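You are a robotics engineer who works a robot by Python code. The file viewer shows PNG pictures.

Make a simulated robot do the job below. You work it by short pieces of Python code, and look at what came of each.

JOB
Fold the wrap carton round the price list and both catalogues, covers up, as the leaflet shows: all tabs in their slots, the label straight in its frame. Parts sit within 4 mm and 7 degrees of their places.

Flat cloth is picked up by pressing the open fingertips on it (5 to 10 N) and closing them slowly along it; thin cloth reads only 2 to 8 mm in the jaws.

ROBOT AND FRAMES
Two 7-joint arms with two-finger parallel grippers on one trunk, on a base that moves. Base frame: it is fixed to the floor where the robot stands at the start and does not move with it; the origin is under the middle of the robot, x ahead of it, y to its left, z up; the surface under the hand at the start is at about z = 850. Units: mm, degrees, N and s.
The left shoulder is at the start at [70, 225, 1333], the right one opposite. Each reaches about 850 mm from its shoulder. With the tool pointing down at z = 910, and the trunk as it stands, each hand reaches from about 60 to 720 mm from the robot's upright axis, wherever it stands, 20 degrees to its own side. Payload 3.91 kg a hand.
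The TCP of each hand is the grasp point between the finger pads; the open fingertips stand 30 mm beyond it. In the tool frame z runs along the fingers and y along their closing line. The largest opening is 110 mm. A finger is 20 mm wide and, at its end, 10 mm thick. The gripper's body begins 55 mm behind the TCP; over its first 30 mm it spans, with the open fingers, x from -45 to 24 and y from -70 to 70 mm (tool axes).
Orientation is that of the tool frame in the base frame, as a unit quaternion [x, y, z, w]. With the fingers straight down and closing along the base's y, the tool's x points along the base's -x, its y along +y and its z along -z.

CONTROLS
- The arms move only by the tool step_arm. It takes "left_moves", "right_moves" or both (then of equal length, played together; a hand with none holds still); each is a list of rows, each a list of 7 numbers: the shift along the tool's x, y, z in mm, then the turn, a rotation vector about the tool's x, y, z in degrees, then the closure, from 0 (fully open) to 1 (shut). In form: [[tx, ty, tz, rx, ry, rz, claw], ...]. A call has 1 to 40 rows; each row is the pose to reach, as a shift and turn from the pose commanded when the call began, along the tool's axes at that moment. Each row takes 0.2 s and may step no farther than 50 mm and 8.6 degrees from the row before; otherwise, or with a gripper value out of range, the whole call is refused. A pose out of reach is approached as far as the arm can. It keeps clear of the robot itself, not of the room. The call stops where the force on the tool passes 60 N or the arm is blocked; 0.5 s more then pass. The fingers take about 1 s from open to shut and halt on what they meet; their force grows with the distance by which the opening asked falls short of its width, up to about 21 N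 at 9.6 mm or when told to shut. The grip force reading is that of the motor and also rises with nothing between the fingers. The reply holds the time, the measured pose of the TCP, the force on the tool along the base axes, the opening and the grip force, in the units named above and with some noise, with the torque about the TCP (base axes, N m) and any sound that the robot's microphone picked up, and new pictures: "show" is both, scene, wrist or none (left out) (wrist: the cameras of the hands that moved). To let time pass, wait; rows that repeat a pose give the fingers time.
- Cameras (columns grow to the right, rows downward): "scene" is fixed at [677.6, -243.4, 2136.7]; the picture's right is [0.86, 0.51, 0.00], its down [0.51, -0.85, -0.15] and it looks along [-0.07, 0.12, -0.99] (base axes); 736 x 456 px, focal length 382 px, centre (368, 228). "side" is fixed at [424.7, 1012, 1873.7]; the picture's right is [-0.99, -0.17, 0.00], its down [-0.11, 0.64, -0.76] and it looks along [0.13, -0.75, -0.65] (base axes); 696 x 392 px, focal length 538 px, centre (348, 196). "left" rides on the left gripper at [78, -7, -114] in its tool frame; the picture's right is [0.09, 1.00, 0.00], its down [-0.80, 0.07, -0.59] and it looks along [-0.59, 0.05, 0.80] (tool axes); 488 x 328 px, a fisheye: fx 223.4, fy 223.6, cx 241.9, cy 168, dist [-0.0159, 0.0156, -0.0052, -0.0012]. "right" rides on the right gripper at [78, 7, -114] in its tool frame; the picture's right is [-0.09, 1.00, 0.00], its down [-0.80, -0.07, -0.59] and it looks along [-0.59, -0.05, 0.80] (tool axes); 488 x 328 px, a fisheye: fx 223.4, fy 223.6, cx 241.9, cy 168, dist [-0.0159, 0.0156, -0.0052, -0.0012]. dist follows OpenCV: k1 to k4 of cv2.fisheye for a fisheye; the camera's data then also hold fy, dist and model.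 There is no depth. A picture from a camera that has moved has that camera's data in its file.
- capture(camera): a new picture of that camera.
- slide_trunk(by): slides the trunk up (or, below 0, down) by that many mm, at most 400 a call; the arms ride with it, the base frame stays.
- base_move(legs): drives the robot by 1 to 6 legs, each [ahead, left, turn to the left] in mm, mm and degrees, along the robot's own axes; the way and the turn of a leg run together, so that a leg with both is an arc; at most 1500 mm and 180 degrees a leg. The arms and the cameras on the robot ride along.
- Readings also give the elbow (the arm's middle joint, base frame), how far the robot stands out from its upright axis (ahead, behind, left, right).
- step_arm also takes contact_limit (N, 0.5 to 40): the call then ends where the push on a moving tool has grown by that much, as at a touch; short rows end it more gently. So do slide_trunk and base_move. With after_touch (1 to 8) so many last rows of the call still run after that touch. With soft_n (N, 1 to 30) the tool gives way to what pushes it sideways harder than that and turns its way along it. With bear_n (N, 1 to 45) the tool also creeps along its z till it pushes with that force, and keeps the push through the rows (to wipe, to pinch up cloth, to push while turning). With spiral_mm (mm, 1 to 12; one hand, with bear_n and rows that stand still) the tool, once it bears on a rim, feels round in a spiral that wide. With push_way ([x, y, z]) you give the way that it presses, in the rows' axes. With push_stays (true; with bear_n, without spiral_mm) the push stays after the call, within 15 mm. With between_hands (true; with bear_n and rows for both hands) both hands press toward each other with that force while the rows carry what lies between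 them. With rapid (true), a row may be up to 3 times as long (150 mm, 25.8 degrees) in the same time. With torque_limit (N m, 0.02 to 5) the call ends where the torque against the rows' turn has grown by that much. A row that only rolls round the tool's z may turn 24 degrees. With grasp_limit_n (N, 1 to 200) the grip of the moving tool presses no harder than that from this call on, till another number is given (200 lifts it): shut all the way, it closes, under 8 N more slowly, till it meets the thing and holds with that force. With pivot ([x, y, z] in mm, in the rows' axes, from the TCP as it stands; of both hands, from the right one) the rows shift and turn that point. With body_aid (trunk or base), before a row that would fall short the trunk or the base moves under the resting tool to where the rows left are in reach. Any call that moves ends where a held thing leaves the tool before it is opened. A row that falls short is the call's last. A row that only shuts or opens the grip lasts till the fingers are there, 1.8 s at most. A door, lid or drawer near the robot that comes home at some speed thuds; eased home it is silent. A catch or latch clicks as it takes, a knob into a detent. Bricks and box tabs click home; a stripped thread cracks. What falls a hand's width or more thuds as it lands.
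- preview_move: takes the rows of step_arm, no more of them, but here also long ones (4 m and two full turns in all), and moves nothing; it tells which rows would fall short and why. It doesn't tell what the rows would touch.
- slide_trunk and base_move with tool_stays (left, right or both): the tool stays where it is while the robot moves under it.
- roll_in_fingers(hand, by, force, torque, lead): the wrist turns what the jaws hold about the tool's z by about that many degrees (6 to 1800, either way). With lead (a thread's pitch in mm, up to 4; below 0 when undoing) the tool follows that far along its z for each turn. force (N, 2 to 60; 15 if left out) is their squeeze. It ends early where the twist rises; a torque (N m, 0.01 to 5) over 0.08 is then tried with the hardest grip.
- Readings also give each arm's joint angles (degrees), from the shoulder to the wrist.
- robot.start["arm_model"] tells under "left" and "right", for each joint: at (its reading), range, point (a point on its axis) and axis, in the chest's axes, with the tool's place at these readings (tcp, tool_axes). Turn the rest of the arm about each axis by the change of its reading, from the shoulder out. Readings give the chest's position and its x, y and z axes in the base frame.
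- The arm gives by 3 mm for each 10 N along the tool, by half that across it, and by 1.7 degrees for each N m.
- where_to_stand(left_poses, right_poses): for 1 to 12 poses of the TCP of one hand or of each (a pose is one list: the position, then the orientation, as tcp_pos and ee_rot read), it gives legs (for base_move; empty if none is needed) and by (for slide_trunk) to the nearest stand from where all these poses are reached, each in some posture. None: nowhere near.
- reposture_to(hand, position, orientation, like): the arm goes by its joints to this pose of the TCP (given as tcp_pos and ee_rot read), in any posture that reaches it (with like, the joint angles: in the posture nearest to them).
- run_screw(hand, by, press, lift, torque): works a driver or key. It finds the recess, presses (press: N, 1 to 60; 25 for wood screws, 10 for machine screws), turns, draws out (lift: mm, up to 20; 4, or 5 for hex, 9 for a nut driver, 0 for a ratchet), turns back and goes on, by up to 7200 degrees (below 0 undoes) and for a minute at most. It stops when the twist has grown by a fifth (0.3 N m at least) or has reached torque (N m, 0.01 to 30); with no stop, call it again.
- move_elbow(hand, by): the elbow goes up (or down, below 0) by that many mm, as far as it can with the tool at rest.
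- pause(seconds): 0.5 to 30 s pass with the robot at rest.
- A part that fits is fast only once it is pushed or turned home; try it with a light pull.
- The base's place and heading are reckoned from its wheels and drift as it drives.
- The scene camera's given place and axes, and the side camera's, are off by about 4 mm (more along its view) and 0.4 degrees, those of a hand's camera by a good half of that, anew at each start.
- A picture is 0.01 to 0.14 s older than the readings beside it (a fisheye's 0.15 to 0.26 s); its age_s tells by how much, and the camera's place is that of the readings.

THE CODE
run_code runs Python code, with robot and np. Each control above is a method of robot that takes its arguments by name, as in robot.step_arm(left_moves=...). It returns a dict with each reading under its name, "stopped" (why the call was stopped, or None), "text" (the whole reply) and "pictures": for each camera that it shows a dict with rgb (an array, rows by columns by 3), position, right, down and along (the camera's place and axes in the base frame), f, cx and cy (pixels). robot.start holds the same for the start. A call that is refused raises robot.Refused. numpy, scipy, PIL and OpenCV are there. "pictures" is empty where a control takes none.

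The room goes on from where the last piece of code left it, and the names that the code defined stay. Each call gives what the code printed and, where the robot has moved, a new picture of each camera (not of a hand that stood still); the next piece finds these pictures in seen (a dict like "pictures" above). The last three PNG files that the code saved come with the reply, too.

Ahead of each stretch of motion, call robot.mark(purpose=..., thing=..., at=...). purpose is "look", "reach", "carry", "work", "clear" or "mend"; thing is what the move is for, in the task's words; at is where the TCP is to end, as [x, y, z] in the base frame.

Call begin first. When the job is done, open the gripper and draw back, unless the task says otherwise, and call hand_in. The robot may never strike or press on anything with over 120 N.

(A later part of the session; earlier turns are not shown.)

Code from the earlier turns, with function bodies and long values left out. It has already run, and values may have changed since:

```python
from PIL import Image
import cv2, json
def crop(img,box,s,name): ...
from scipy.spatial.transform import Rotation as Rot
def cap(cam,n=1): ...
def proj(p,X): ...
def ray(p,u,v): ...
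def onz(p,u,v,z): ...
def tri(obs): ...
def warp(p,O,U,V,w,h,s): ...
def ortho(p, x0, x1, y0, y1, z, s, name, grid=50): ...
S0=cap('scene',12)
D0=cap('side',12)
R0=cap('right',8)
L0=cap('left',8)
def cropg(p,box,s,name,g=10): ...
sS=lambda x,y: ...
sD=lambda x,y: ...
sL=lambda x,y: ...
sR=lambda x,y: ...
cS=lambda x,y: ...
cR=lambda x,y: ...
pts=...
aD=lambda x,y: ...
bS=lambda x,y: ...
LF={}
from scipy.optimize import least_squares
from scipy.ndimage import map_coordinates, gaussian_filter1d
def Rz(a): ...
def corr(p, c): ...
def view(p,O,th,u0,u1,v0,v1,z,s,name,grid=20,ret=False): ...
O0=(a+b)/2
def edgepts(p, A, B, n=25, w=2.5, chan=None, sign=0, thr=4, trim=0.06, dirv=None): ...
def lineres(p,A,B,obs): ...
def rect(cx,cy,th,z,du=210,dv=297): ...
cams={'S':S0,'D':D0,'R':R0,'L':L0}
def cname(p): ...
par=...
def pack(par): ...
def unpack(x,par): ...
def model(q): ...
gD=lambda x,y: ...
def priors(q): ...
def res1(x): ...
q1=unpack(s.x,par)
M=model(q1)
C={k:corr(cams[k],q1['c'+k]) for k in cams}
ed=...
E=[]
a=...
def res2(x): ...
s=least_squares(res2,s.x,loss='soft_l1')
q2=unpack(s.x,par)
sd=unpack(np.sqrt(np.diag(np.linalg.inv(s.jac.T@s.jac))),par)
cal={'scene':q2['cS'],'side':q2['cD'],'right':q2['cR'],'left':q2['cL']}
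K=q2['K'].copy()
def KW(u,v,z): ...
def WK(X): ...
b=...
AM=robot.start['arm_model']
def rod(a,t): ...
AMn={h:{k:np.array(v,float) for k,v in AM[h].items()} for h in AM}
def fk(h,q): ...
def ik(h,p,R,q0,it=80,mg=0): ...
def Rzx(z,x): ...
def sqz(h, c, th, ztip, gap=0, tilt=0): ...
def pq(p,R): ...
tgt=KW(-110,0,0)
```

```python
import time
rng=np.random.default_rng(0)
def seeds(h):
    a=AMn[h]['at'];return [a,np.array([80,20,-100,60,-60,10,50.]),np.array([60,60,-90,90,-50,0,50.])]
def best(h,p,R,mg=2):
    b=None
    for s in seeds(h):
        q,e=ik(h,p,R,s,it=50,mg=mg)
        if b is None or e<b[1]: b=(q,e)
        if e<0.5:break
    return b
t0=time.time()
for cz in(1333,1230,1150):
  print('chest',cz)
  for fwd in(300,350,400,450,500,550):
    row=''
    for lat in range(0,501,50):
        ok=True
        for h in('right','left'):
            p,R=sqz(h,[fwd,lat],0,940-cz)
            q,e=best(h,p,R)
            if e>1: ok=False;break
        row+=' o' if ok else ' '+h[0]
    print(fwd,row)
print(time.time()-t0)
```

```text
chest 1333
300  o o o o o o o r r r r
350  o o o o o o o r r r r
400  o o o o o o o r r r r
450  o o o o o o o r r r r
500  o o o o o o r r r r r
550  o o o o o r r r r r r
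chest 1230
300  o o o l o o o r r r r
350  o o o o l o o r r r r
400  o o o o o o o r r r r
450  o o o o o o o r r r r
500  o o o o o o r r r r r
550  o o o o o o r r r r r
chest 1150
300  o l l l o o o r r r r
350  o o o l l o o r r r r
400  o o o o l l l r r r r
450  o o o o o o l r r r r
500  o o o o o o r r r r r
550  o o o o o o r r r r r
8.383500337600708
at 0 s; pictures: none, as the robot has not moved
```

```python
def cc(p,name): return corr(p,cal[name])
Sc=cc(S0,'scene');Dc=cc(D0,'side');Rc=cc(R0,'right');Lc=cc(L0,'left')
view(Sc,K[:2],K[2],-1400,500,-1000,1500,0,0.55,'a.png',200)
print('leg',WK(onz(Dc,330+322/3,900/3,0)))
def overlay(p,segs,box,s,name,col=(0,255,0),ret=False):
    im=Image.fromarray(p['rgb']).crop(box); im=np.array(im.resize((im.width*s,im.height*s),Image.BICUBIC))
    for A,B in segs:
        Xs=np.linspace(A,B,16);uv=(proj(p,Xs)-box[:2])*s
        cv2.polylines(im,[np.round(uv).astype(np.int32)],False,col,1,cv2.LINE_AA)
    if ret: return im
    Image.fromarray(im).save(name)
def fingersegs(p,R,gap):
    S=[]
    for sg in(-1,1):
        c=[p+R@[x,sg*(gap/2+y),30] for x,y in((10,0),(10,10),(-10,10),(-10,0))]
        S+=[(c[i],c[(i+1)%4]) for i in range(4)]+[(c[i],c[i]-R[:,2]*40) for i in(0,3)]
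    return S
Rd=Rot.from_quat([0,1,0,0]).as_matrix()
CO={'right':np.array([78,7,-114.]),'left':np.array([78,-7,-114.])}
ims=[]
for h,p in(('right',R0),('left',L0)):
    ims.append(overlay(cc(p,h),fingersegs(p['position']-Rd@CO[h],Rd,110),(100,100,390,210),5,'',ret=True))
Image.fromarray(np.vstack(ims)).save('b.png')
i1=overlay(Dc,fingersegs(np.array(robot.start['left_tcp_pos']),Rd,110),(340,180,450,300),8,'',ret=True)
i2=overlay(Sc,fingersegs(np.array(robot.start['left_tcp_pos']),Rd,110),(365,0,445,120),8,'',ret=True)
Image.fromarray(np.hstack([i1,i2])).save('c.png')
```

```text
leg [-201.24 -184.76    0.  ]
at 0 s; pictures: a.png, b.png, c.png
```

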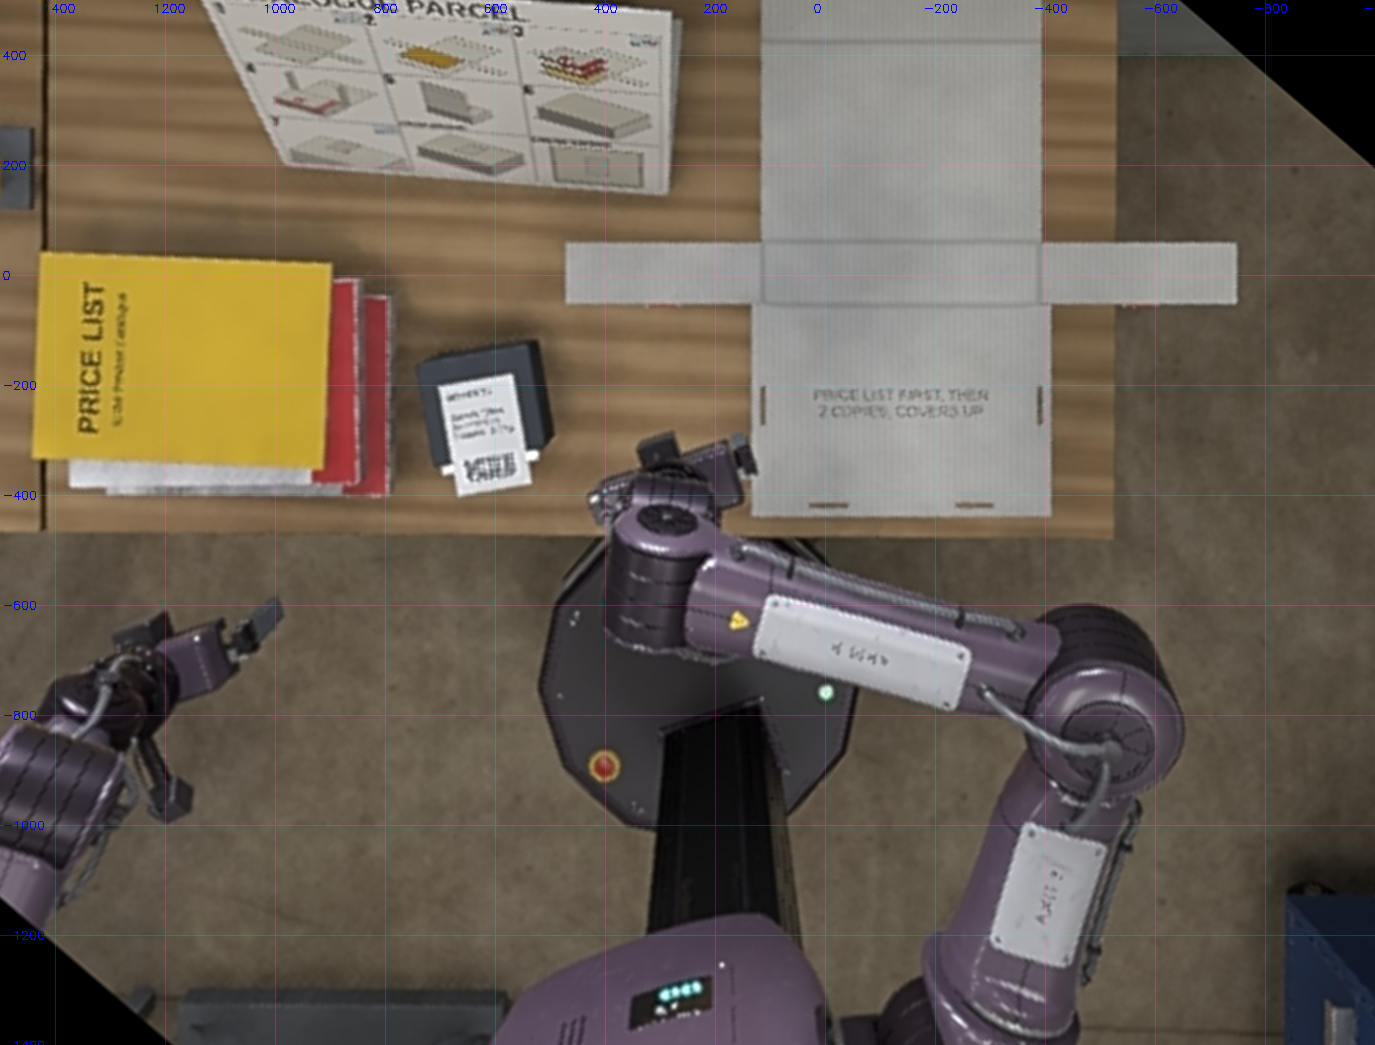

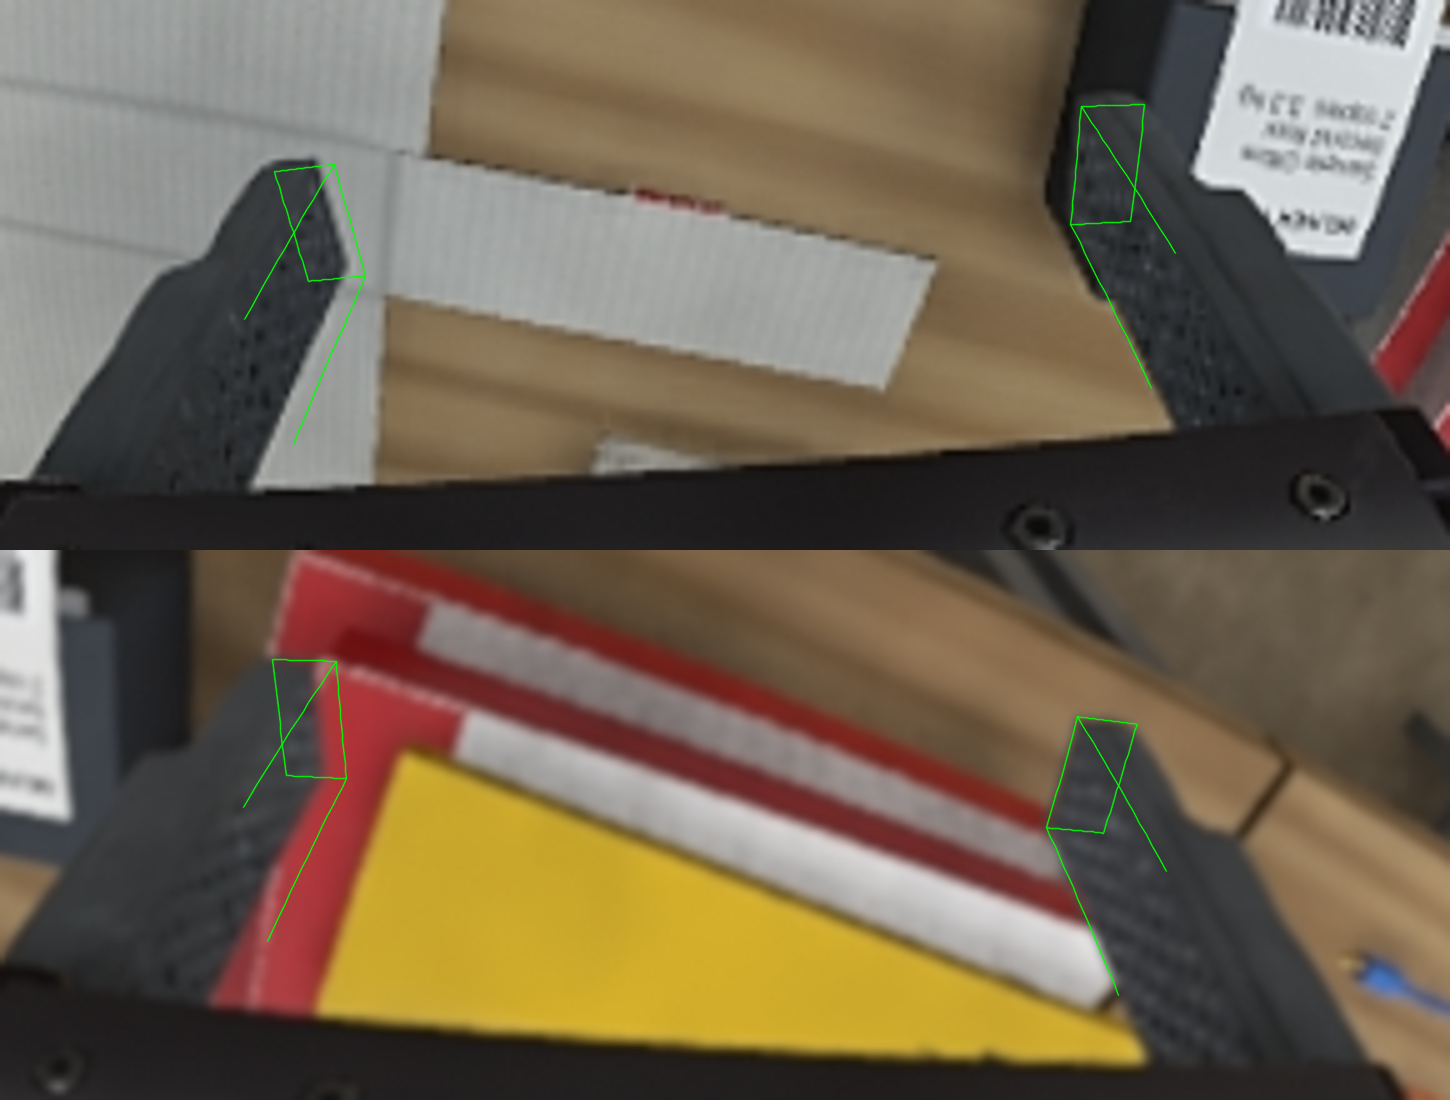

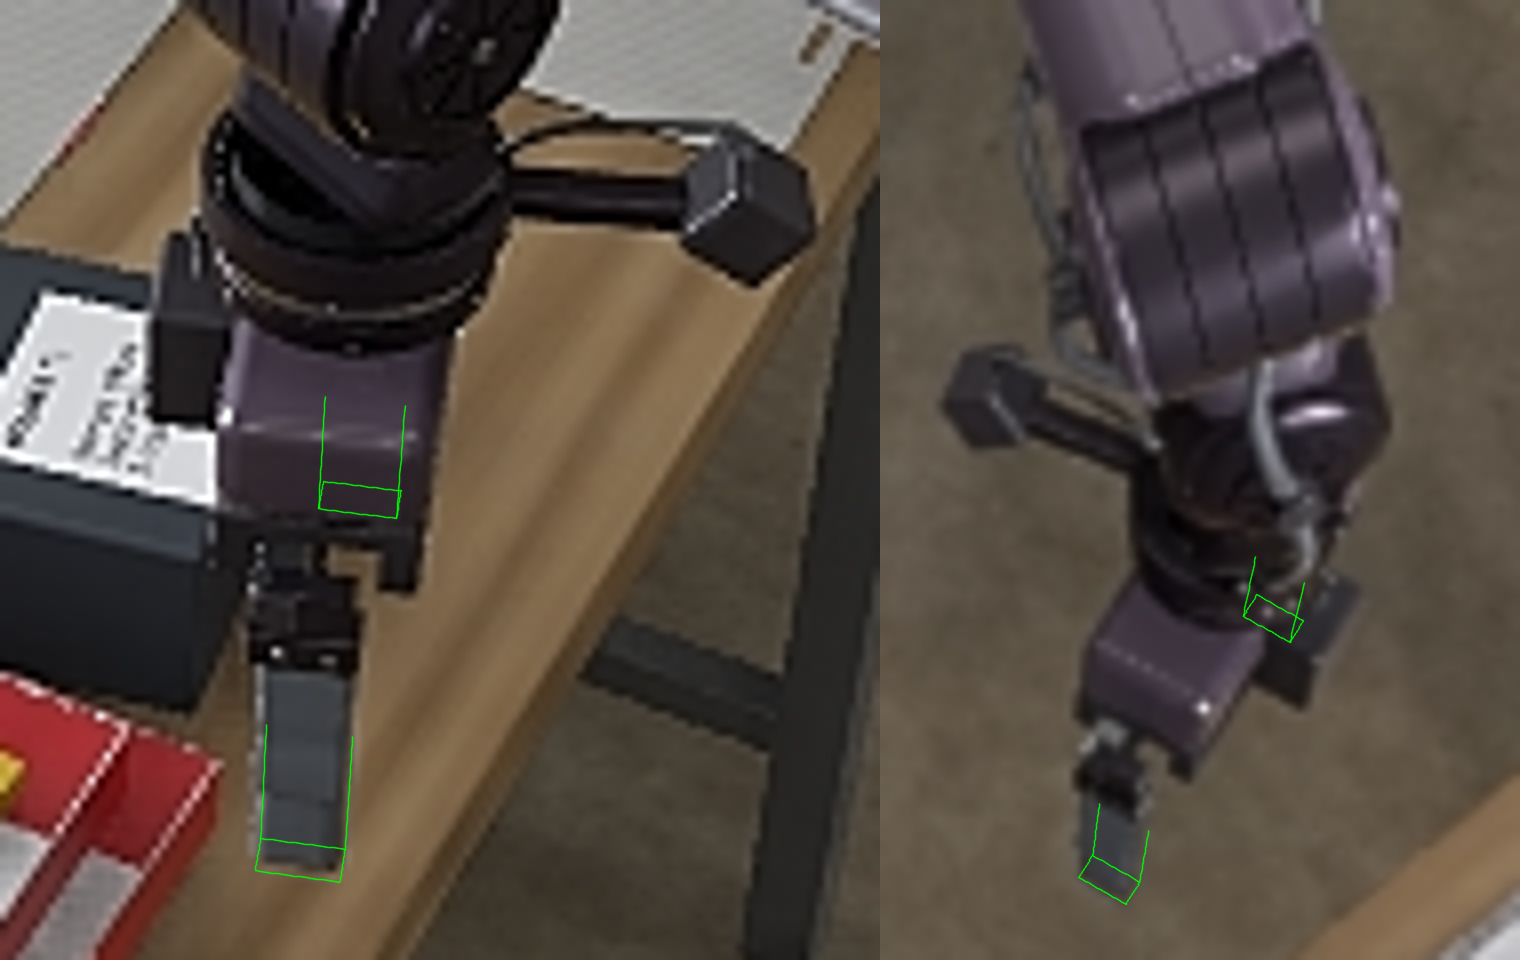

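```python
from scipy.spatial.transform import Slerp
last=robot.start
def pose(h,r=None):
    r=r or last;return np.array(r[h+'_tcp_pos'],float),Rot.from_quat(r[h+'_ee_rot']).as_matrix()
def row(p0,R0_,p,R,c): return [float(a) for a in np.r_[R0_.T@(p-p0),np.degrees(Rot.from_matrix(R0_.T@R).as_rotvec()),c]]
def prev(L=None,R=None):
    kw={}
    for h,W in(('left',L),('right',R)):
        if W: p0,R0_=pose(h);kw[h+'_moves']=[row(p0,R0_,w[0],w[1],0) for w in W]
    return robot.preview_move(**kw)
for fwd,lat,tilt,z in[(447,277,0,935),(390,-310,0,855),(390,-330,0,855),(424,410,25,918),(424,390,20,918),(390,-345,20,870)]:
    W={h:[sqz(h,[450,0],0,1000,0,tilt),sqz(h,[fwd,lat],0,1000,0,tilt),sqz(h,[fwd,lat],0,z,0,tilt)] for h in('left','right')}
    r=prev(W['left'],W['right']);print(fwd,lat,tilt,r['text'])
```

```text
447 277 0 every row is in reach
390 -310 0 left hand would fall short: row 3 (row 3: the arm would meet the robot's body; short by 12.0 mm and 0.0 degrees; another posture of the arm reaches the last pose; with body_aid the robot looks for a place from which the rows are in reach)
390 -330 0 left hand would fall short: row 3 (row 3: the arm would meet the robot's body; short by 109.0 mm and 0.0 degrees; no clear posture reaches the last pose from here; it does with the base 0.0 mm ahead and -100.0 to the left; it does with the tool turned by [-11.0, -11.0, 0.0] degrees about the base axes; with body_aid the robot looks for a place from which the rows are in reach)
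424 410 25 every row is in reach
424 390 20 every row is in reach
390 -345 20 every row is in reach
at 0 s; pictures: scene, side
```

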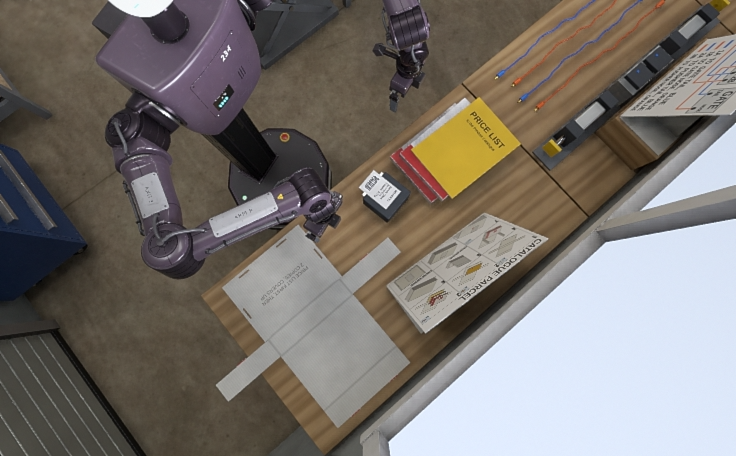

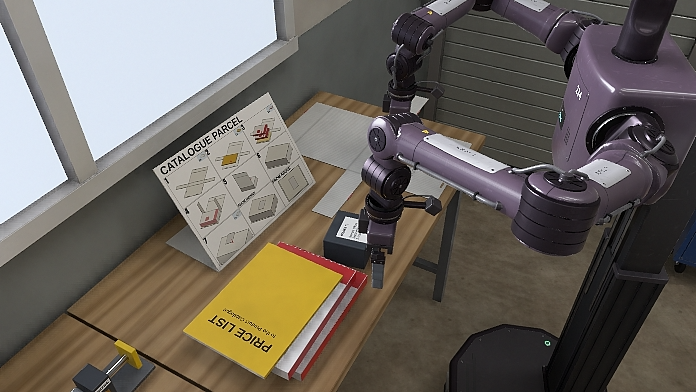

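```python
for fwd,lat,tilt,z in[(420,-310,0,855),(400,-300,0,855),(400,-310,4,855),(400,-325,4,855),(420,-325,4,855),(420,-340,6,855),(440,425,25,918),(440,405,20,918),(455,410,22,918),(477,290,4,935),(400,-375,12,855),(440,375,12,935)]:
    W={h:[sqz(h,[450,0],0,1000,0,tilt),sqz(h,[fwd,lat],0,960,0,tilt),sqz(h,[fwd,lat],0,z,0,tilt)] for h in('left','right')}
    r=prev(W['left'],W['right']);print(fwd,lat,tilt,r['text'][:150])
```

```text
420 -310 0 left hand would fall short: row 3 (row 3: the arm would meet the robot's body; short by 45.0 mm and 0.0 degrees; no clear posture reaches the last pos
400 -300 0 every row is in reach
400 -310 4 every row is in reach
400 -325 4 every row is in reach
420 -325 4 left hand would fall short: row 3 (row 3: the arm would meet the robot's body; short by 20.0 mm and 0.0 degrees; no clear posture reaches the last pos
420 -340 6 left hand would fall short: row 3 (row 3: the arm would meet the robot's body; short by 47.0 mm and 0.0 degrees; no clear posture reaches the last pos
440 425 25 every row is in reach
440 405 20 every row is in reach
455 410 22 every row is in reach
477 290 4 every row is in reach
400 -375 12 left hand would fall short: row 3 (row 3: the arm would meet the robot's body; short by 47.0 mm and 0.0 degrees; no clear posture reaches the last pos
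440 375 12 every row is in reach
at 0 s; pictures: scene, side
```

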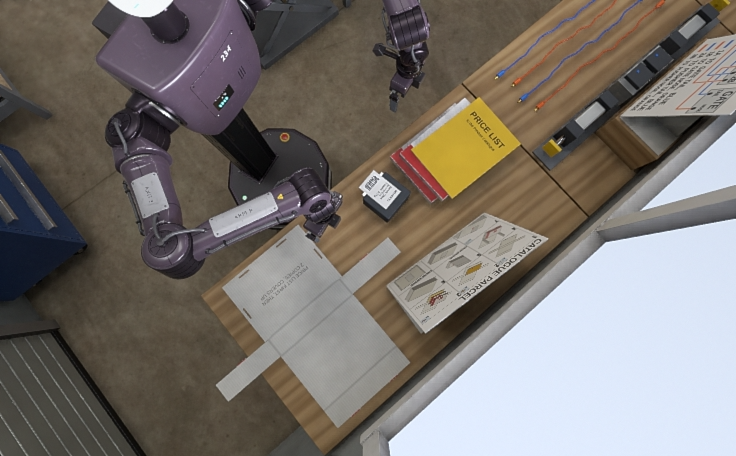

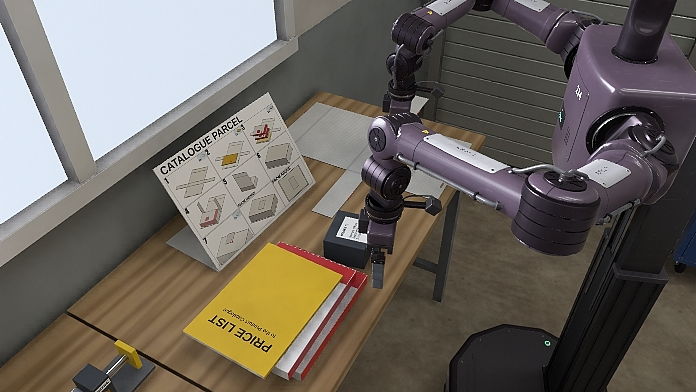

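```python
def show(r,keys=('tcp_pos','force','wrist_torque','finger_gap')):
    print('t',r.get('time_s'),'stopped:',r['stopped'],'| base',r.get('robot x, y, heading'),'chest',r.get('chest position'))
    for h in('left','right'):
        print(h,'K',WK(r[h+'_tcp_pos']),'F',Rz(K[2]).T@np.array(r[h+'_force']),'T',r[h+'_wrist_torque'],'gap',r[h+'_finger_gap'],'gf',r[h+'_grasp_force'],'q',r[h+'_joint angles'])
    ex={k:v for k,v in r.items() if k not in robot.start}
    if ex: print(ex)
def leg_to(x,y,hd):
    x0,y0,h0=last['robot x, y, heading'];d=(Rz(h0).T@[x-x0,y-y0,0])[:2];f=np.radians(hd-h0)
    if abs(f)>1e-3: d=np.linalg.solve(np.array([[np.sin(f),np.cos(f)-1],[1-np.cos(f),np.sin(f)]])/f,d)
    return [float(d[0]),float(d[1]),float(hd-h0)]
A=KW(-505,480,0);leg=leg_to(A[0],A[1],K[2]);print(leg)
robot.mark(purpose='reach',thing='price list',at=[float(a) for a in sqz('right',q2['P'],q2['P'][2],934)[0]])
last=robot.base_move(legs=[leg]);print(last['text']);show(last);print(WK(list(last['robot x, y, heading'][:2])+[0]))
```

```text
[171.98758379508433, 229.1684437684123, -18.069842752918245]
time_s: 2.6
left_tcp_pos: [752.7, 331.9, 1117.9]
left_ee_rot: [0.151, 0.989, -0.001, -0.002]
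left_force: [0.3, 0.2, -0.1]
left_wrist_torque: [0.02, 0.0, 0.0]
left_finger_gap: 110.2
left_grasp_force: 0.0
left_joint angles: [115.4, 54.6, -114.3, 101.4, -83.9, 13.4, 134.5]
left_elbow: [571.1, 559.4, 1407.4]
right_tcp_pos: [627.3, -88.6, 1109.3]
right_ee_rot: [0.15, 0.989, -0.001, -0.002]
right_force: [-0.5, 1.0, 0.0]
right_wrist_torque: [0.02, -0.01, -0.01]
right_finger_gap: 110.0
right_grasp_force: 0.0
right_joint angles: [106.0, 35.0, -103.5, 98.8, -83.9, 12.1, 152.9]
right_elbow: [394.0, -260.7, 1400.1]
trunk travel left (down, up): [-828.0, 112.0]
robot x, y, heading: [204.2, 194.6, -17.3]
stands out: [541.0, 265.0, 537.0, 452.0]
chest position: [210.4, 196.5, 1333.3]
chest axes: [[0.9545, -0.2982, -0.0048], [0.2982, 0.9545, -0.001], [0.0049, -0.0004, 1.0]]
t 2.6 stopped: None | base [204.2, 194.6, -17.3] chest [210.4, 196.5, 1333.3]
left K [ -30.86  777.25 1117.9 ] F [ 0.22  0.28 -0.1 ] T [0.02, 0.0, 0.0] gap 110.2 gf 0.0 q [115.4, 54.6, -114.3, 101.4, -83.9, 13.4, 134.5]
right K [ -18.12  338.63 1109.3 ] F [-0.79  0.79  0.  ] T [0.02, -0.01, -0.01] gap 110.0 gf 0.0 q [106.0, 35.0, -103.5, 98.8, -83.9, 12.1, 152.9]
[-508.67  474.92    0.  ]
at 3 s; pictures: scene, right, left, side
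```

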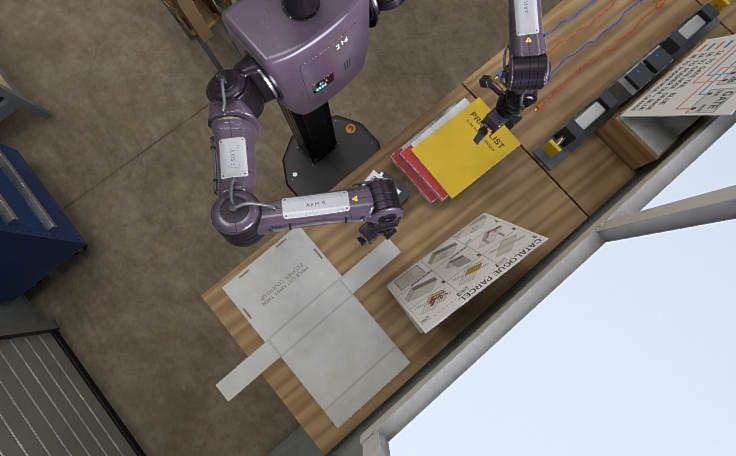

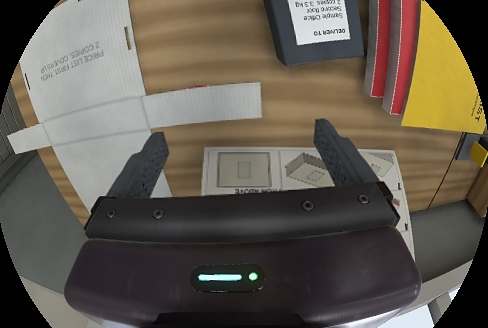

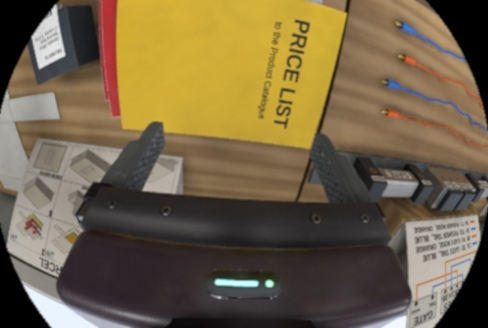

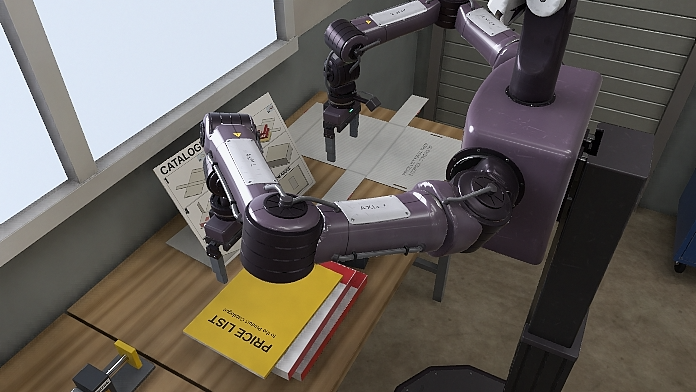

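```python
CM={h:Rd.T@np.stack([p['right'],p['down'],p['along']],1) for h,p in(('right',R0),('left',L0))}
def campose(h,p):
    M=np.stack([p['right'],p['down'],p['along']],1);R=Rot.from_matrix(M@CM[h].T).as_matrix();return p['position']-R@CO[h],R
R1=cap('right',4);L1=cap('left',4);S1=cap('scene',4);D1=cap('side',4);r1=last
for h,p in(('right',R1),('left',L1)): print(h,campose(h,p)[0],campose(h,seen[h])[0],pose(h)[0])
def path(start,wps,n=None,v=40,w=7.0,ease=True,blend=True):
    # start,wps: (p,R,claw); smooth rows through the waypoints
    W=[start]+list(wps);Ps=np.array([a[0] for a in W]);Rs=Rot.from_matrix([a[1] for a in W]);Cs=np.array([a[2] for a in W],float)
    d=np.maximum(np.maximum(np.linalg.norm(np.diff(Ps,axis=0),axis=1)/v,np.degrees((Rs[:-1].inv()*Rs[1:]).magnitude())/w),np.abs(np.diff(Cs))*3)+1e-6
    T=np.r_[0,np.cumsum(d)];need=int(np.ceil(T[-1]+(1.0 if ease else 0)))
    if n=='?': return need
    n=n or need;wt=np.ones(n)
    if ease and n>2: wt[0]=wt[-1]=0.5
    ts=np.minimum(np.cumsum(wt)/wt.sum()*T[-1],T[-1]);sl=Slerp(T,Rs)
    return [(np.array([np.interp(t,T,Ps[:,k]) for k in range(3)]),sl(t).as_matrix(),float(np.interp(t,T,Cs))) for t in ts]
cmd={}
def sync(h,c=None):
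    p,R=pose(h);cmd[h]=(p,R,cmd[h][2] if c is None else c)
def play(rows,quiet=False,**kw):
    global last
    a={h+'_moves':[row(cmd[h][0],cmd[h][1],*w) for w in W] for h,W in rows.items()}
    last=robot.step_arm(**a,**kw)
    for h,W in rows.items():
        cmd[h]=W[-1];p,R=pose(h)
        if not quiet: print(h,'meas-cmd K',Rz(K[2]).T@(p-cmd[h][0]),'rot',Rz(K[2]).T@np.degrees(Rot.from_matrix(R@cmd[h][1].T).as_rotvec()))
        if last['stopped']: sync(h)
    if not quiet: show(last)
    return last
def plan(L=None,R=None,n=None,v=40,w=7.0,ease=True):
    W={h:x for h,x in(('left',L),('right',R)) if x}
    n=max([n or 1]+[path(cmd[h],x,'?',v,w,ease) for h,x in W.items()])
    return {h:path(cmd[h],x,n,v,w,ease) for h,x in W.items()}
def go(L=None,R=None,n=None,v=40,w=7.0,ease=True,hold=0,**kw):
    rows=plan(L,R,n,v,w,ease)
    for h in rows: rows[h]+=[rows[h][-1]]*hold
    return play(rows,**kw)
def pv(L=None,R=None):
    a={h+'_moves':[row(cmd[h][0],cmd[h][1],*w) for w in W] for h,W in(('left',L),('right',R)) if W}
    t=robot.preview_move(**a)['text'];print(t);return t.startswith('every')
sync('left',0);sync('right',0)
W={h:[sqz(h,q2['P'],q2['P'][2],975,12,3)+(0,)] for h in('left','right')}
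if pv(W['left'],W['right']):
    robot.mark(purpose='reach',thing='price list',at=[float(a) for a in W['right'][0][0]])
    go(W['left'],W['right'],show='wrist')
    for h in('left','right'): print(h,campose(h,last['pictures'][h])[0],pose(h)[0],cmd[h][0])
```

```text
right [ 627.31  -87.96 1109.41] [ 627.31  -87.96 1109.41] [ 627.3  -88.6 1109.3]
left [ 752.13  332.13 1116.89] [ 752.13  332.13 1116.89] [ 752.7  331.9 1117.9]
every row is in reach
left meas-cmd K [-1.57 -0.95  1.06] rot [ 0.06 -0.2   0.07]
right meas-cmd K [ 0.32 -2.45  0.36] rot [-0.18 -0.14 -0.1 ]
t 6.6 stopped: None | base [204.1, 194.6, -17.4] chest [209.4, 198.2, 1335.4]
left K [ -47.6   918.52 1005.5 ] F [-0.09  0.28  0.3 ] T [0.0, 0.02, -0.03] gap 110.2 gf 0.1 q [109.5, 67.3, -128.3, 89.1, -68.7, 10.2, 17.7]
right K [ -59.22  573.17 1004.8 ] F [-0.16  0.16 -0.4 ] T [0.0, -0.01, -0.03] gap 110.0 gf 0.1 q [103.7, -6.2, -119.8, 82.3, -57.4, 17.0, 93.8]
{"left joints allow a turn about the tool's z of": [190.0, -160.0], "right joints allow a turn about the tool's z of": [90.0, -120.0]}
left [ 780.87  470.91 1004.66] [ 781.1  471.3 1005.5] [ 782.89  471.71 1004.44]
right [ 663.1   150.14 1005.65] [ 661.8  147.  1004.8] [ 662.27  149.43 1004.44]
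at 7 s; pictures: scene, right, left, side
```

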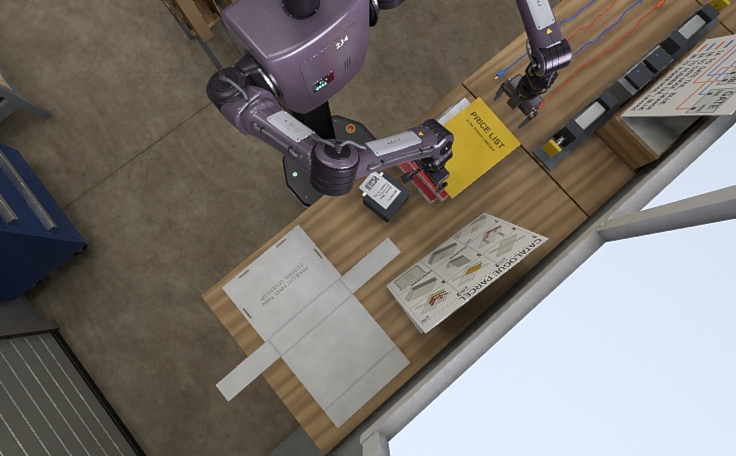

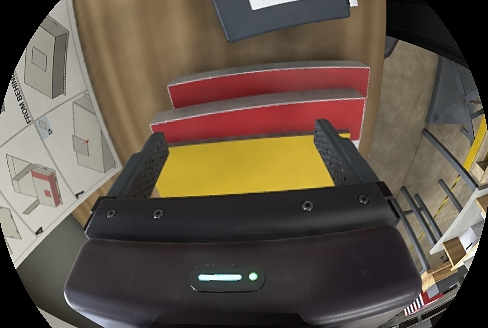

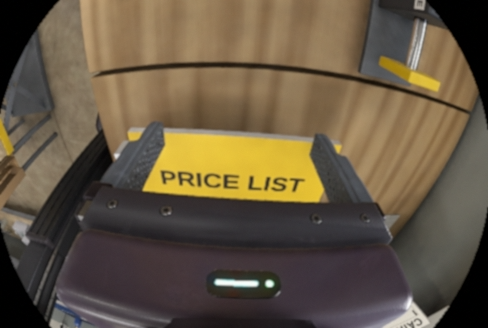

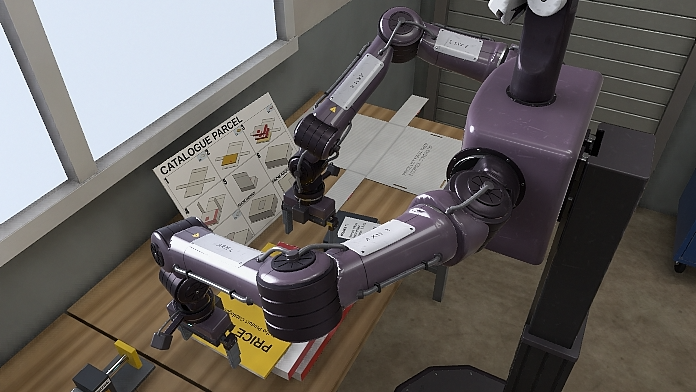

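```python
R2=cap('right',4);L2=cap('left',4);S2=cap('scene',4);D2=cap('side',4);r2=last
def boxsegs(b,t,du=210,dv=297):
    T=rect(*b[:4],du,dv);k=['nr','nl','fl','fr'];d=np.array([0,0,t])
    return [(T[k[i]],T[k[(i+1)%4]]) for i in range(4)]+([(T[k[i]]-d,T[k[(i+1)%4]]-d) for i in range(4)] if t else [])
cropg(R2,(130,0,390,170),6,'a.png');cropg(L2,(100,100,360,190),6,'b.png')
sg=boxsegs(q2['P'],8)+boxsegs(q2['C2'],28)+boxsegs(q2['C1'],28)+boxsegs(q2['Lb'],0,115.2,77.6)
Image.fromarray(np.vstack([overlay(cc(R1,'right'),sg,(200,0,488,140),5,'',ret=True),overlay(cc(L1,'left'),sg,(0,0,360,160),4,'',ret=True)])).save('c.png')
```

```text
at 7 s; pictures: a.png, b.png, c.png
```

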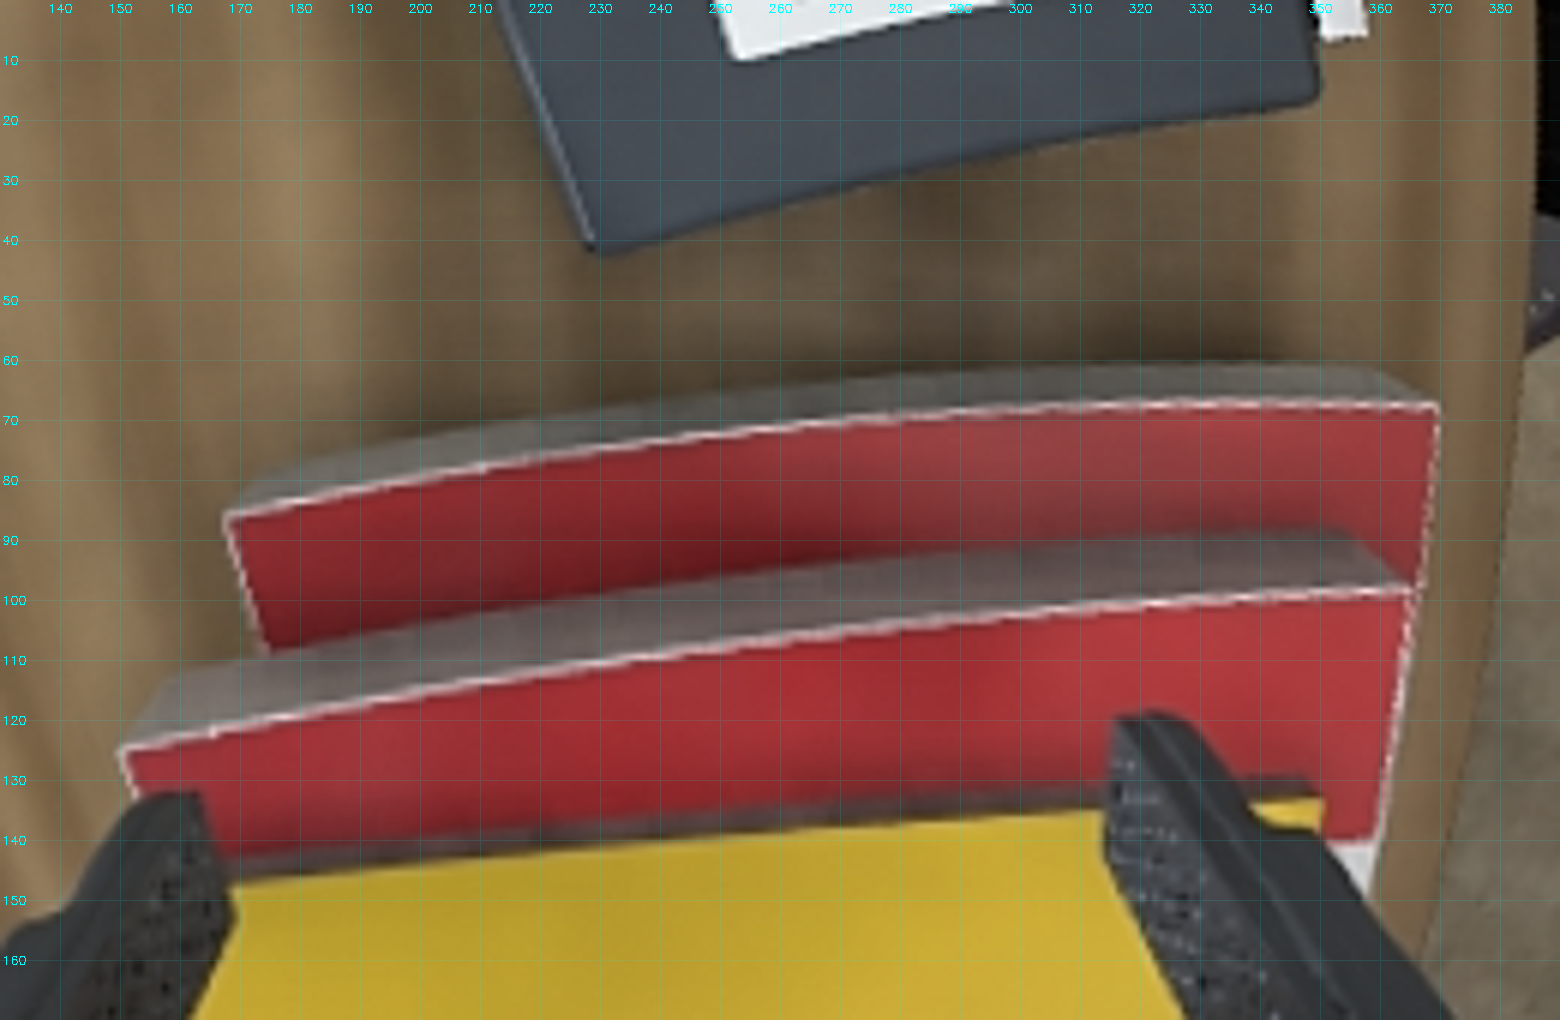

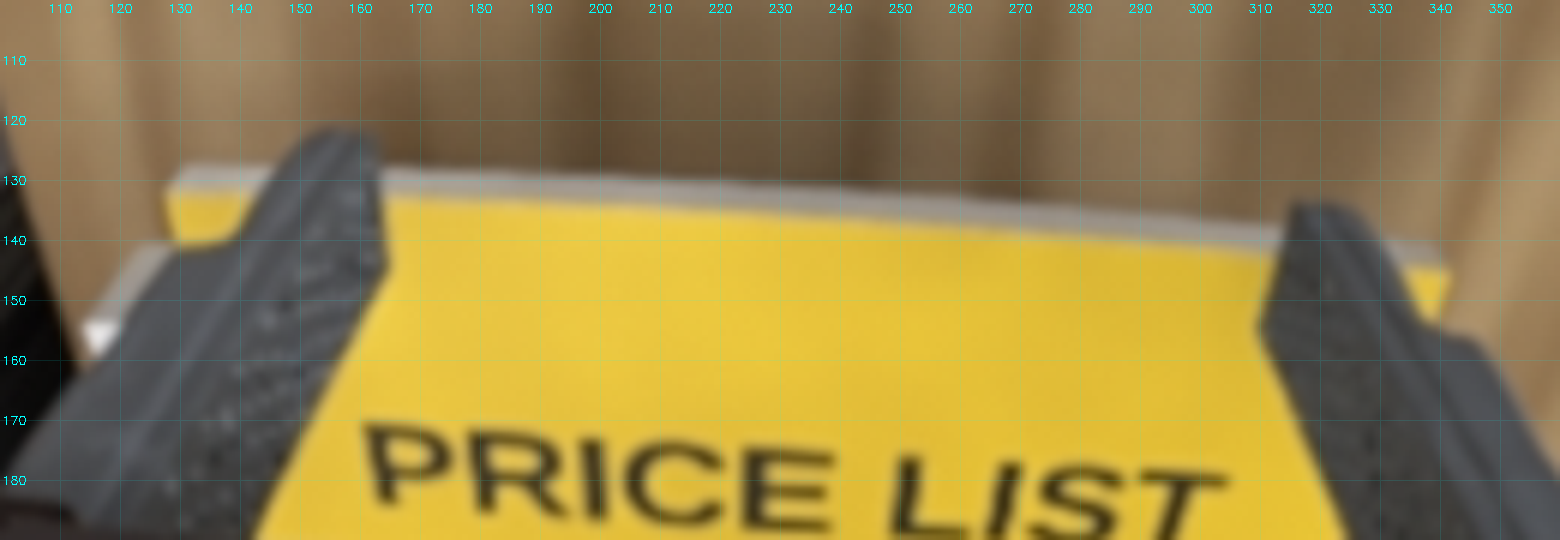

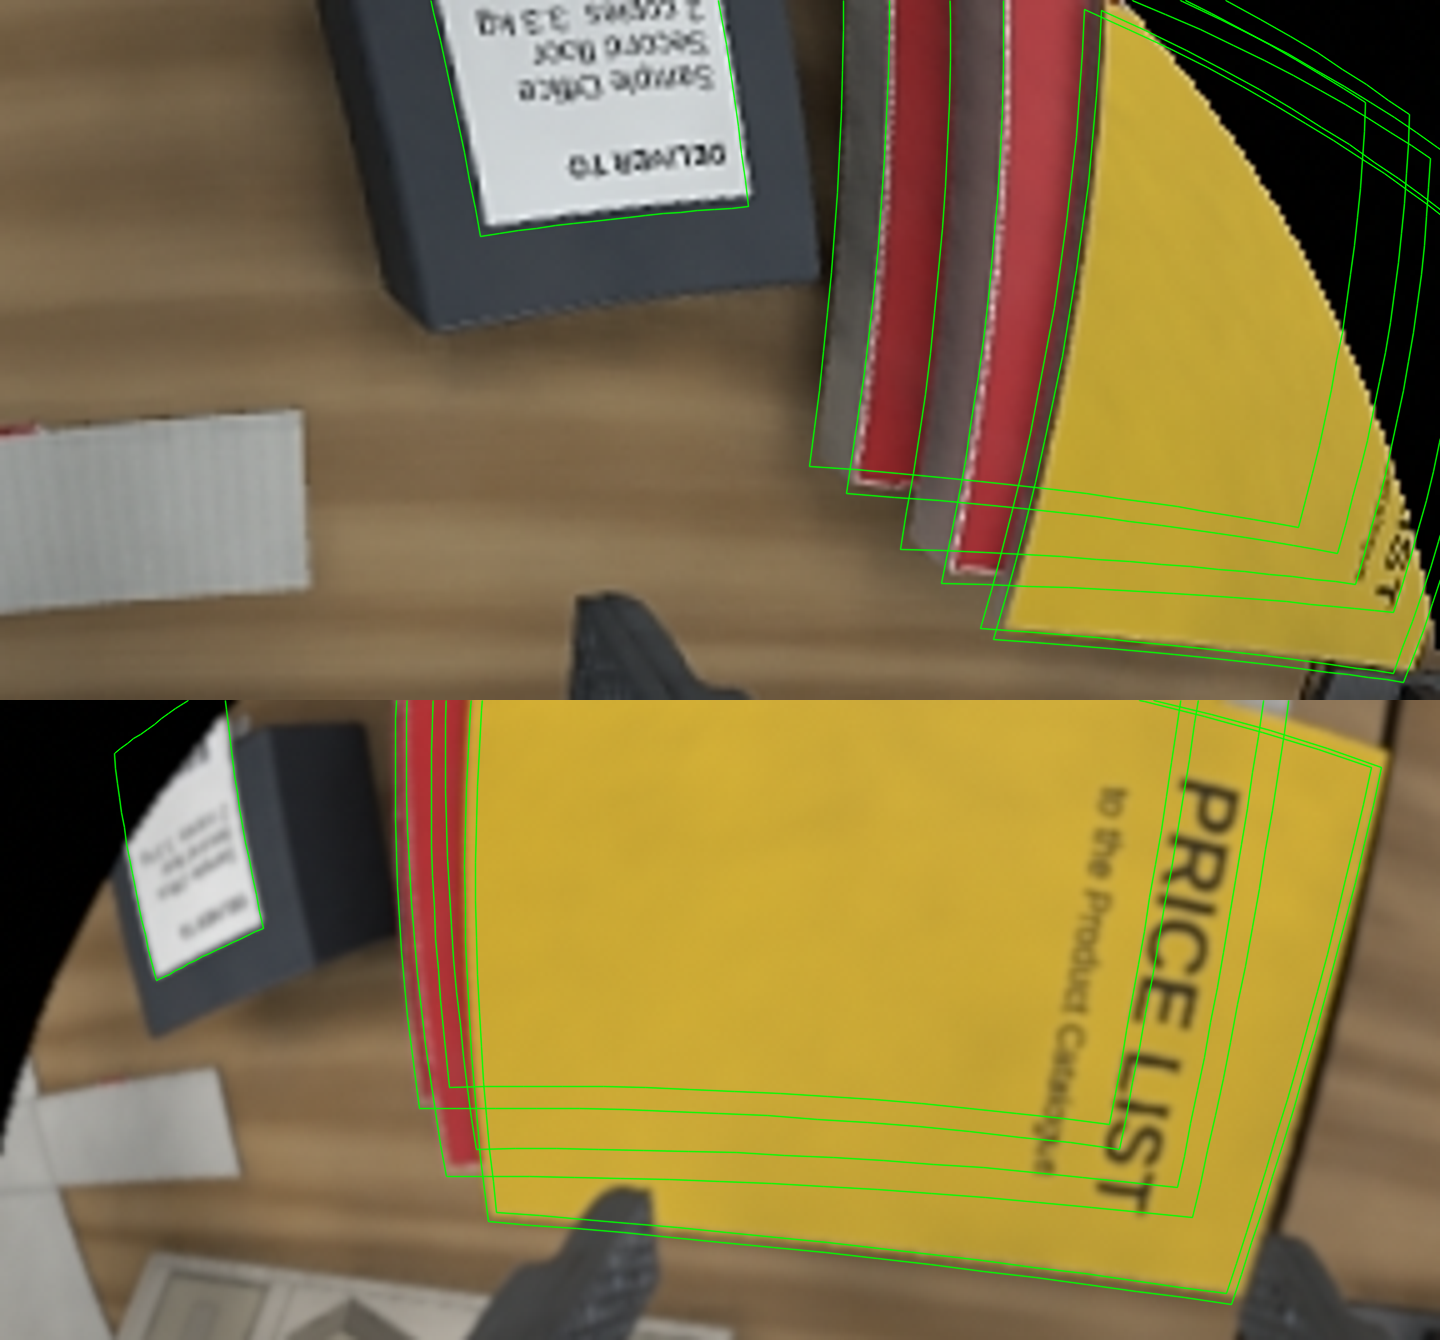

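```python
IM={'S0':(S0,'scene',None),'D0':(D0,'side',None),'R0':(R0,'right',None),'L0':(L0,'left',None),'R1':(R1,'right','dA'),'L1':(L1,'left','dA'),'R2':(R2,'right','dA'),'L2':(L2,'left','dA')}
DC=np.array([300,0,0.])
def drift(p,d):
    R=Rz(d[2]);q=dict(p);q['position']=DC+R@(p['position']-DC)+[d[0],d[1],0]
    for k in('right','down','along'): q[k]=R@p[k]
    return q
OB=[]
for k,o in pts.items():
    for p,u,v in o: OB.append((cname(p)+'0',k,u,v))
def addpts(im,box,s,d):
    for k,(x,y) in d.items(): OB.append((im,k,box[0]+x/s,box[1]+y/s))
addpts('R2',(130,0),6,{'C1_fr':(221,513),'C1_nr':(1441,402),'C2_fr':(116,747),'C2_nr':(1419,585),'P_nr':(1325,797),'Pb_nr':(1303,775),'C2b_nr':(1345,528),'C1b_nr':(1374,365),'L_fl':(734,64),'C2b_fr':(171,679)})
addpts('L2',(100,100),6,{'P_nl':(164,189),'P_fl':(1454,270),'Pb_nl':(183,162),'Pb_fl':(1432,241),'C2_nl':(79,322)})
addpts('R1',(200,0),5,{'L_fr':(486,226),'L_fl':(748,195),'C1_fr':(853,484),'C2_fr':(950,572),'P_fr':(1006,627),'W_n':(302,409),'W_f':(310,587),'C2b_fr':(910,539)})
addpts('L1',(0,-175),4,{'P_nl':(1389,751),'P_fl':(1232,1295),'P_fr':(487,1212),'C2_fr':(447,1166),'L_fl':(262,925),'L_fr':(157,977),'W_n':(218,1068),'W_f':(241,1176)})
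FT={'right':[((10,-1),(130+200/6,791/6)),((-10,-1),(130+238/6,915/6)),((10,1),(130+1115/6,714/6)),((-10,1),(130+1103/6,853/6))],
    'left':[((10,-1),(100+375/6,100+129/6)),((-10,-1),(100+391/6,100+270/6)),((10,1),(100+1292/6,100+202/6)),((-10,1),(100+1255/6,100+327/6))]}
par={'scene':q2['cS'],'side':q2['cD'],'right':q2['cR'],'left':q2['cL'],'dA':np.zeros(3),'K':q2['K'],'Kd':q2['Kd'],'P':q2['P'][:3],'C2':q2['C2'][:3],'C1':q2['C1'][:3],'Z':np.array([932,8,28.]),'Bd':np.array([210,297.]),'Lb':q2['Lb'],'F':np.array([10,55,30.])}
for k in IM:
    if k[0] in 'RL': par['n'+k]=np.zeros(6)
def model(q):
    M={};z,tp,tc=q['Z']
    for b,zt,t in(('P',z+tp,tp),('C2',z,tc),('C1',z-tc,tc)):
        for k,v in rect(*q[b],zt,*q['Bd']).items(): M[b+'_'+k]=v;M[b+'b_'+k]=v-[0,0,t]
    for k,v in rect(*q['Lb']).items(): M['L_'+k]=v
    x,y,th,z=q['K'];bw,bd,lw,ww,wh,ll=q['Kd'];RR=Rz(th);T=lambda u,v:np.array([x,y,z])+RR@[u,v,0]
    M.update(B_nl=T(-bd,bw),B_nr=T(-bd,-bw),B_fl=T(0,bw),B_fr=T(0,-bw),W_n=T(0.7,ww),W_f=T(wh,ww),WR_n=T(0.7,-ww),WR_f=T(wh,-ww),D_nl=T(wh,lw),D_nr=T(wh,-lw),D_fl=T(ll,lw),D_fr=T(ll,-lw))
    return M
def camsof(q):
    C={}
    for k,(p,c,d) in IM.items():
        a=corr(p,q[c]+(q['n'+k] if 'n'+k in q else 0));C[k]=drift(a,q[d]) if d else a
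    return C
TC={h:dict(p,position=CO[h],right=CM[h][:,0],down=CM[h][:,1],along=CM[h][:,2]) for h,p in(('right',R0),('left',L0))}
EE=[(c+'0',a,b,o) for c,a,b,o in E]
def resid(x):
    q=unpack(x,par);M=model(q);C=camsof(q)
    r=[q['scene']/[3,3,6,.3,.3,.3],q['side']/[3,3,6,.3,.3,.3],q['right']/[1.5,1.5,2.5,.2,.2,.2],q['left']/[1.5,1.5,2.5,.2,.2,.2],(q['F']-[10,55,30])/[.5,1,1],(q['Bd']-[210,297])/1]
    for k in q:
        if k[0]=='n': r.append(q[k]/[.8,.8,.8,.1,.1,.1])
        if k[0]=='d': r.append(q[k]/[5,5,.5])
    for im,k,u,v in OB:
        if k in M: r.append((proj(C[im],M[k])-[u,v])/0.35)
    for h in FT:
        c=corr(TC[h],q[h])
        for (a,b),uv in FT[h]: r.append((proj(c,q['F']*[a/10,b,1])-uv)/0.4)
    r+=[lineres(C[c],M[a],M[b],o)/0.5 for c,a,b,o in EE]
    return np.concatenate(r)
def solve():
    global par
    s=least_squares(resid,pack(par),loss='soft_l1');par=unpack(s.x,par);sd=unpack(np.sqrt(np.diag(np.linalg.inv(s.jac.T@s.jac))),par)
    print(s.cost,len(s.fun));[print(k,v,sd[k]) for k,v in par.items()]
solve()
```

```text
94.8257047497312 947
scene [ 1.77 -2.69 -4.23  0.19  0.1  -0.16] [2.42 2.78 2.34 0.13 0.11 0.1 ]
side [-1.39 -2.93  0.64 -0.15  0.03 -0.04] [2.24 2.27 2.54 0.08 0.09 0.12]
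right [ 1.63  1.01  1.31 -0.02  0.09 -0.03] [0.37 0.62 1.22 0.12 0.11 0.09]
left [ 2.2  -0.33  1.09  0.09  0.03  0.23] [0.43 0.67 1.22 0.15 0.12 0.1 ]
dA [ 0.24  1.2  -0.41] [1.09 1.19 0.11]
K [ 539.64 -413.89  -18.24  854.  ] [1.31 1.14 0.1  1.39]
Kd [163.44 232.23 153.23 366.64  67.01 355.67] [0.43 0.59 0.43 0.77 0.27 0.85]
P [723.17 312.25 -20.55] [1.07 0.94 0.12]
C2 [691.73 293.81 -17.49] [1.08 0.92 0.14]
C1 [668.85 274.62 -18.54] [1.07 0.91 0.15]
Z [932.66   8.57  27.08] [1.26 0.36 0.38]
Bd [209.76 296.34] [0.42 0.54]
Lb [553.67  45.7   -8.55 926.94 115.1   77.33] [0.94 0.75 0.17 1.27 0.31 0.3 ]
F [ 9.63 56.29 30.09] [0.18 0.43 0.88]
nR0 [ 0.09 -0.56  0.   -0.    0.05 -0.07] [0.71 0.79 0.63 0.09 0.09 0.1 ]
nL0 [-0.27  0.43 -0.18  0.01  0.02  0.06] [0.74 0.78 0.72 0.09 0.09 0.09]
nR1 [ 0.02  0.27  0.6  -0.01 -0.05  0.03] [0.69 0.71 0.83 0.09 0.1  0.09]
nL1 [ 0.67  0.34  0.13 -0.02 -0.02 -0.  ] [0.89 0.69 0.69 0.09 0.09 0.08]
nR2 [ 0.59 -0.61 -0.58  0.05  0.04  0.01] [0.72 0.77 0.74 0.11 0.1  0.09]
nL2 [-0.2  -0.2   0.07  0.01 -0.01 -0.01] [0.68 0.7  0.65 0.1  0.09 0.08]
at 7 s; pictures: none, as the robot has not moved
```

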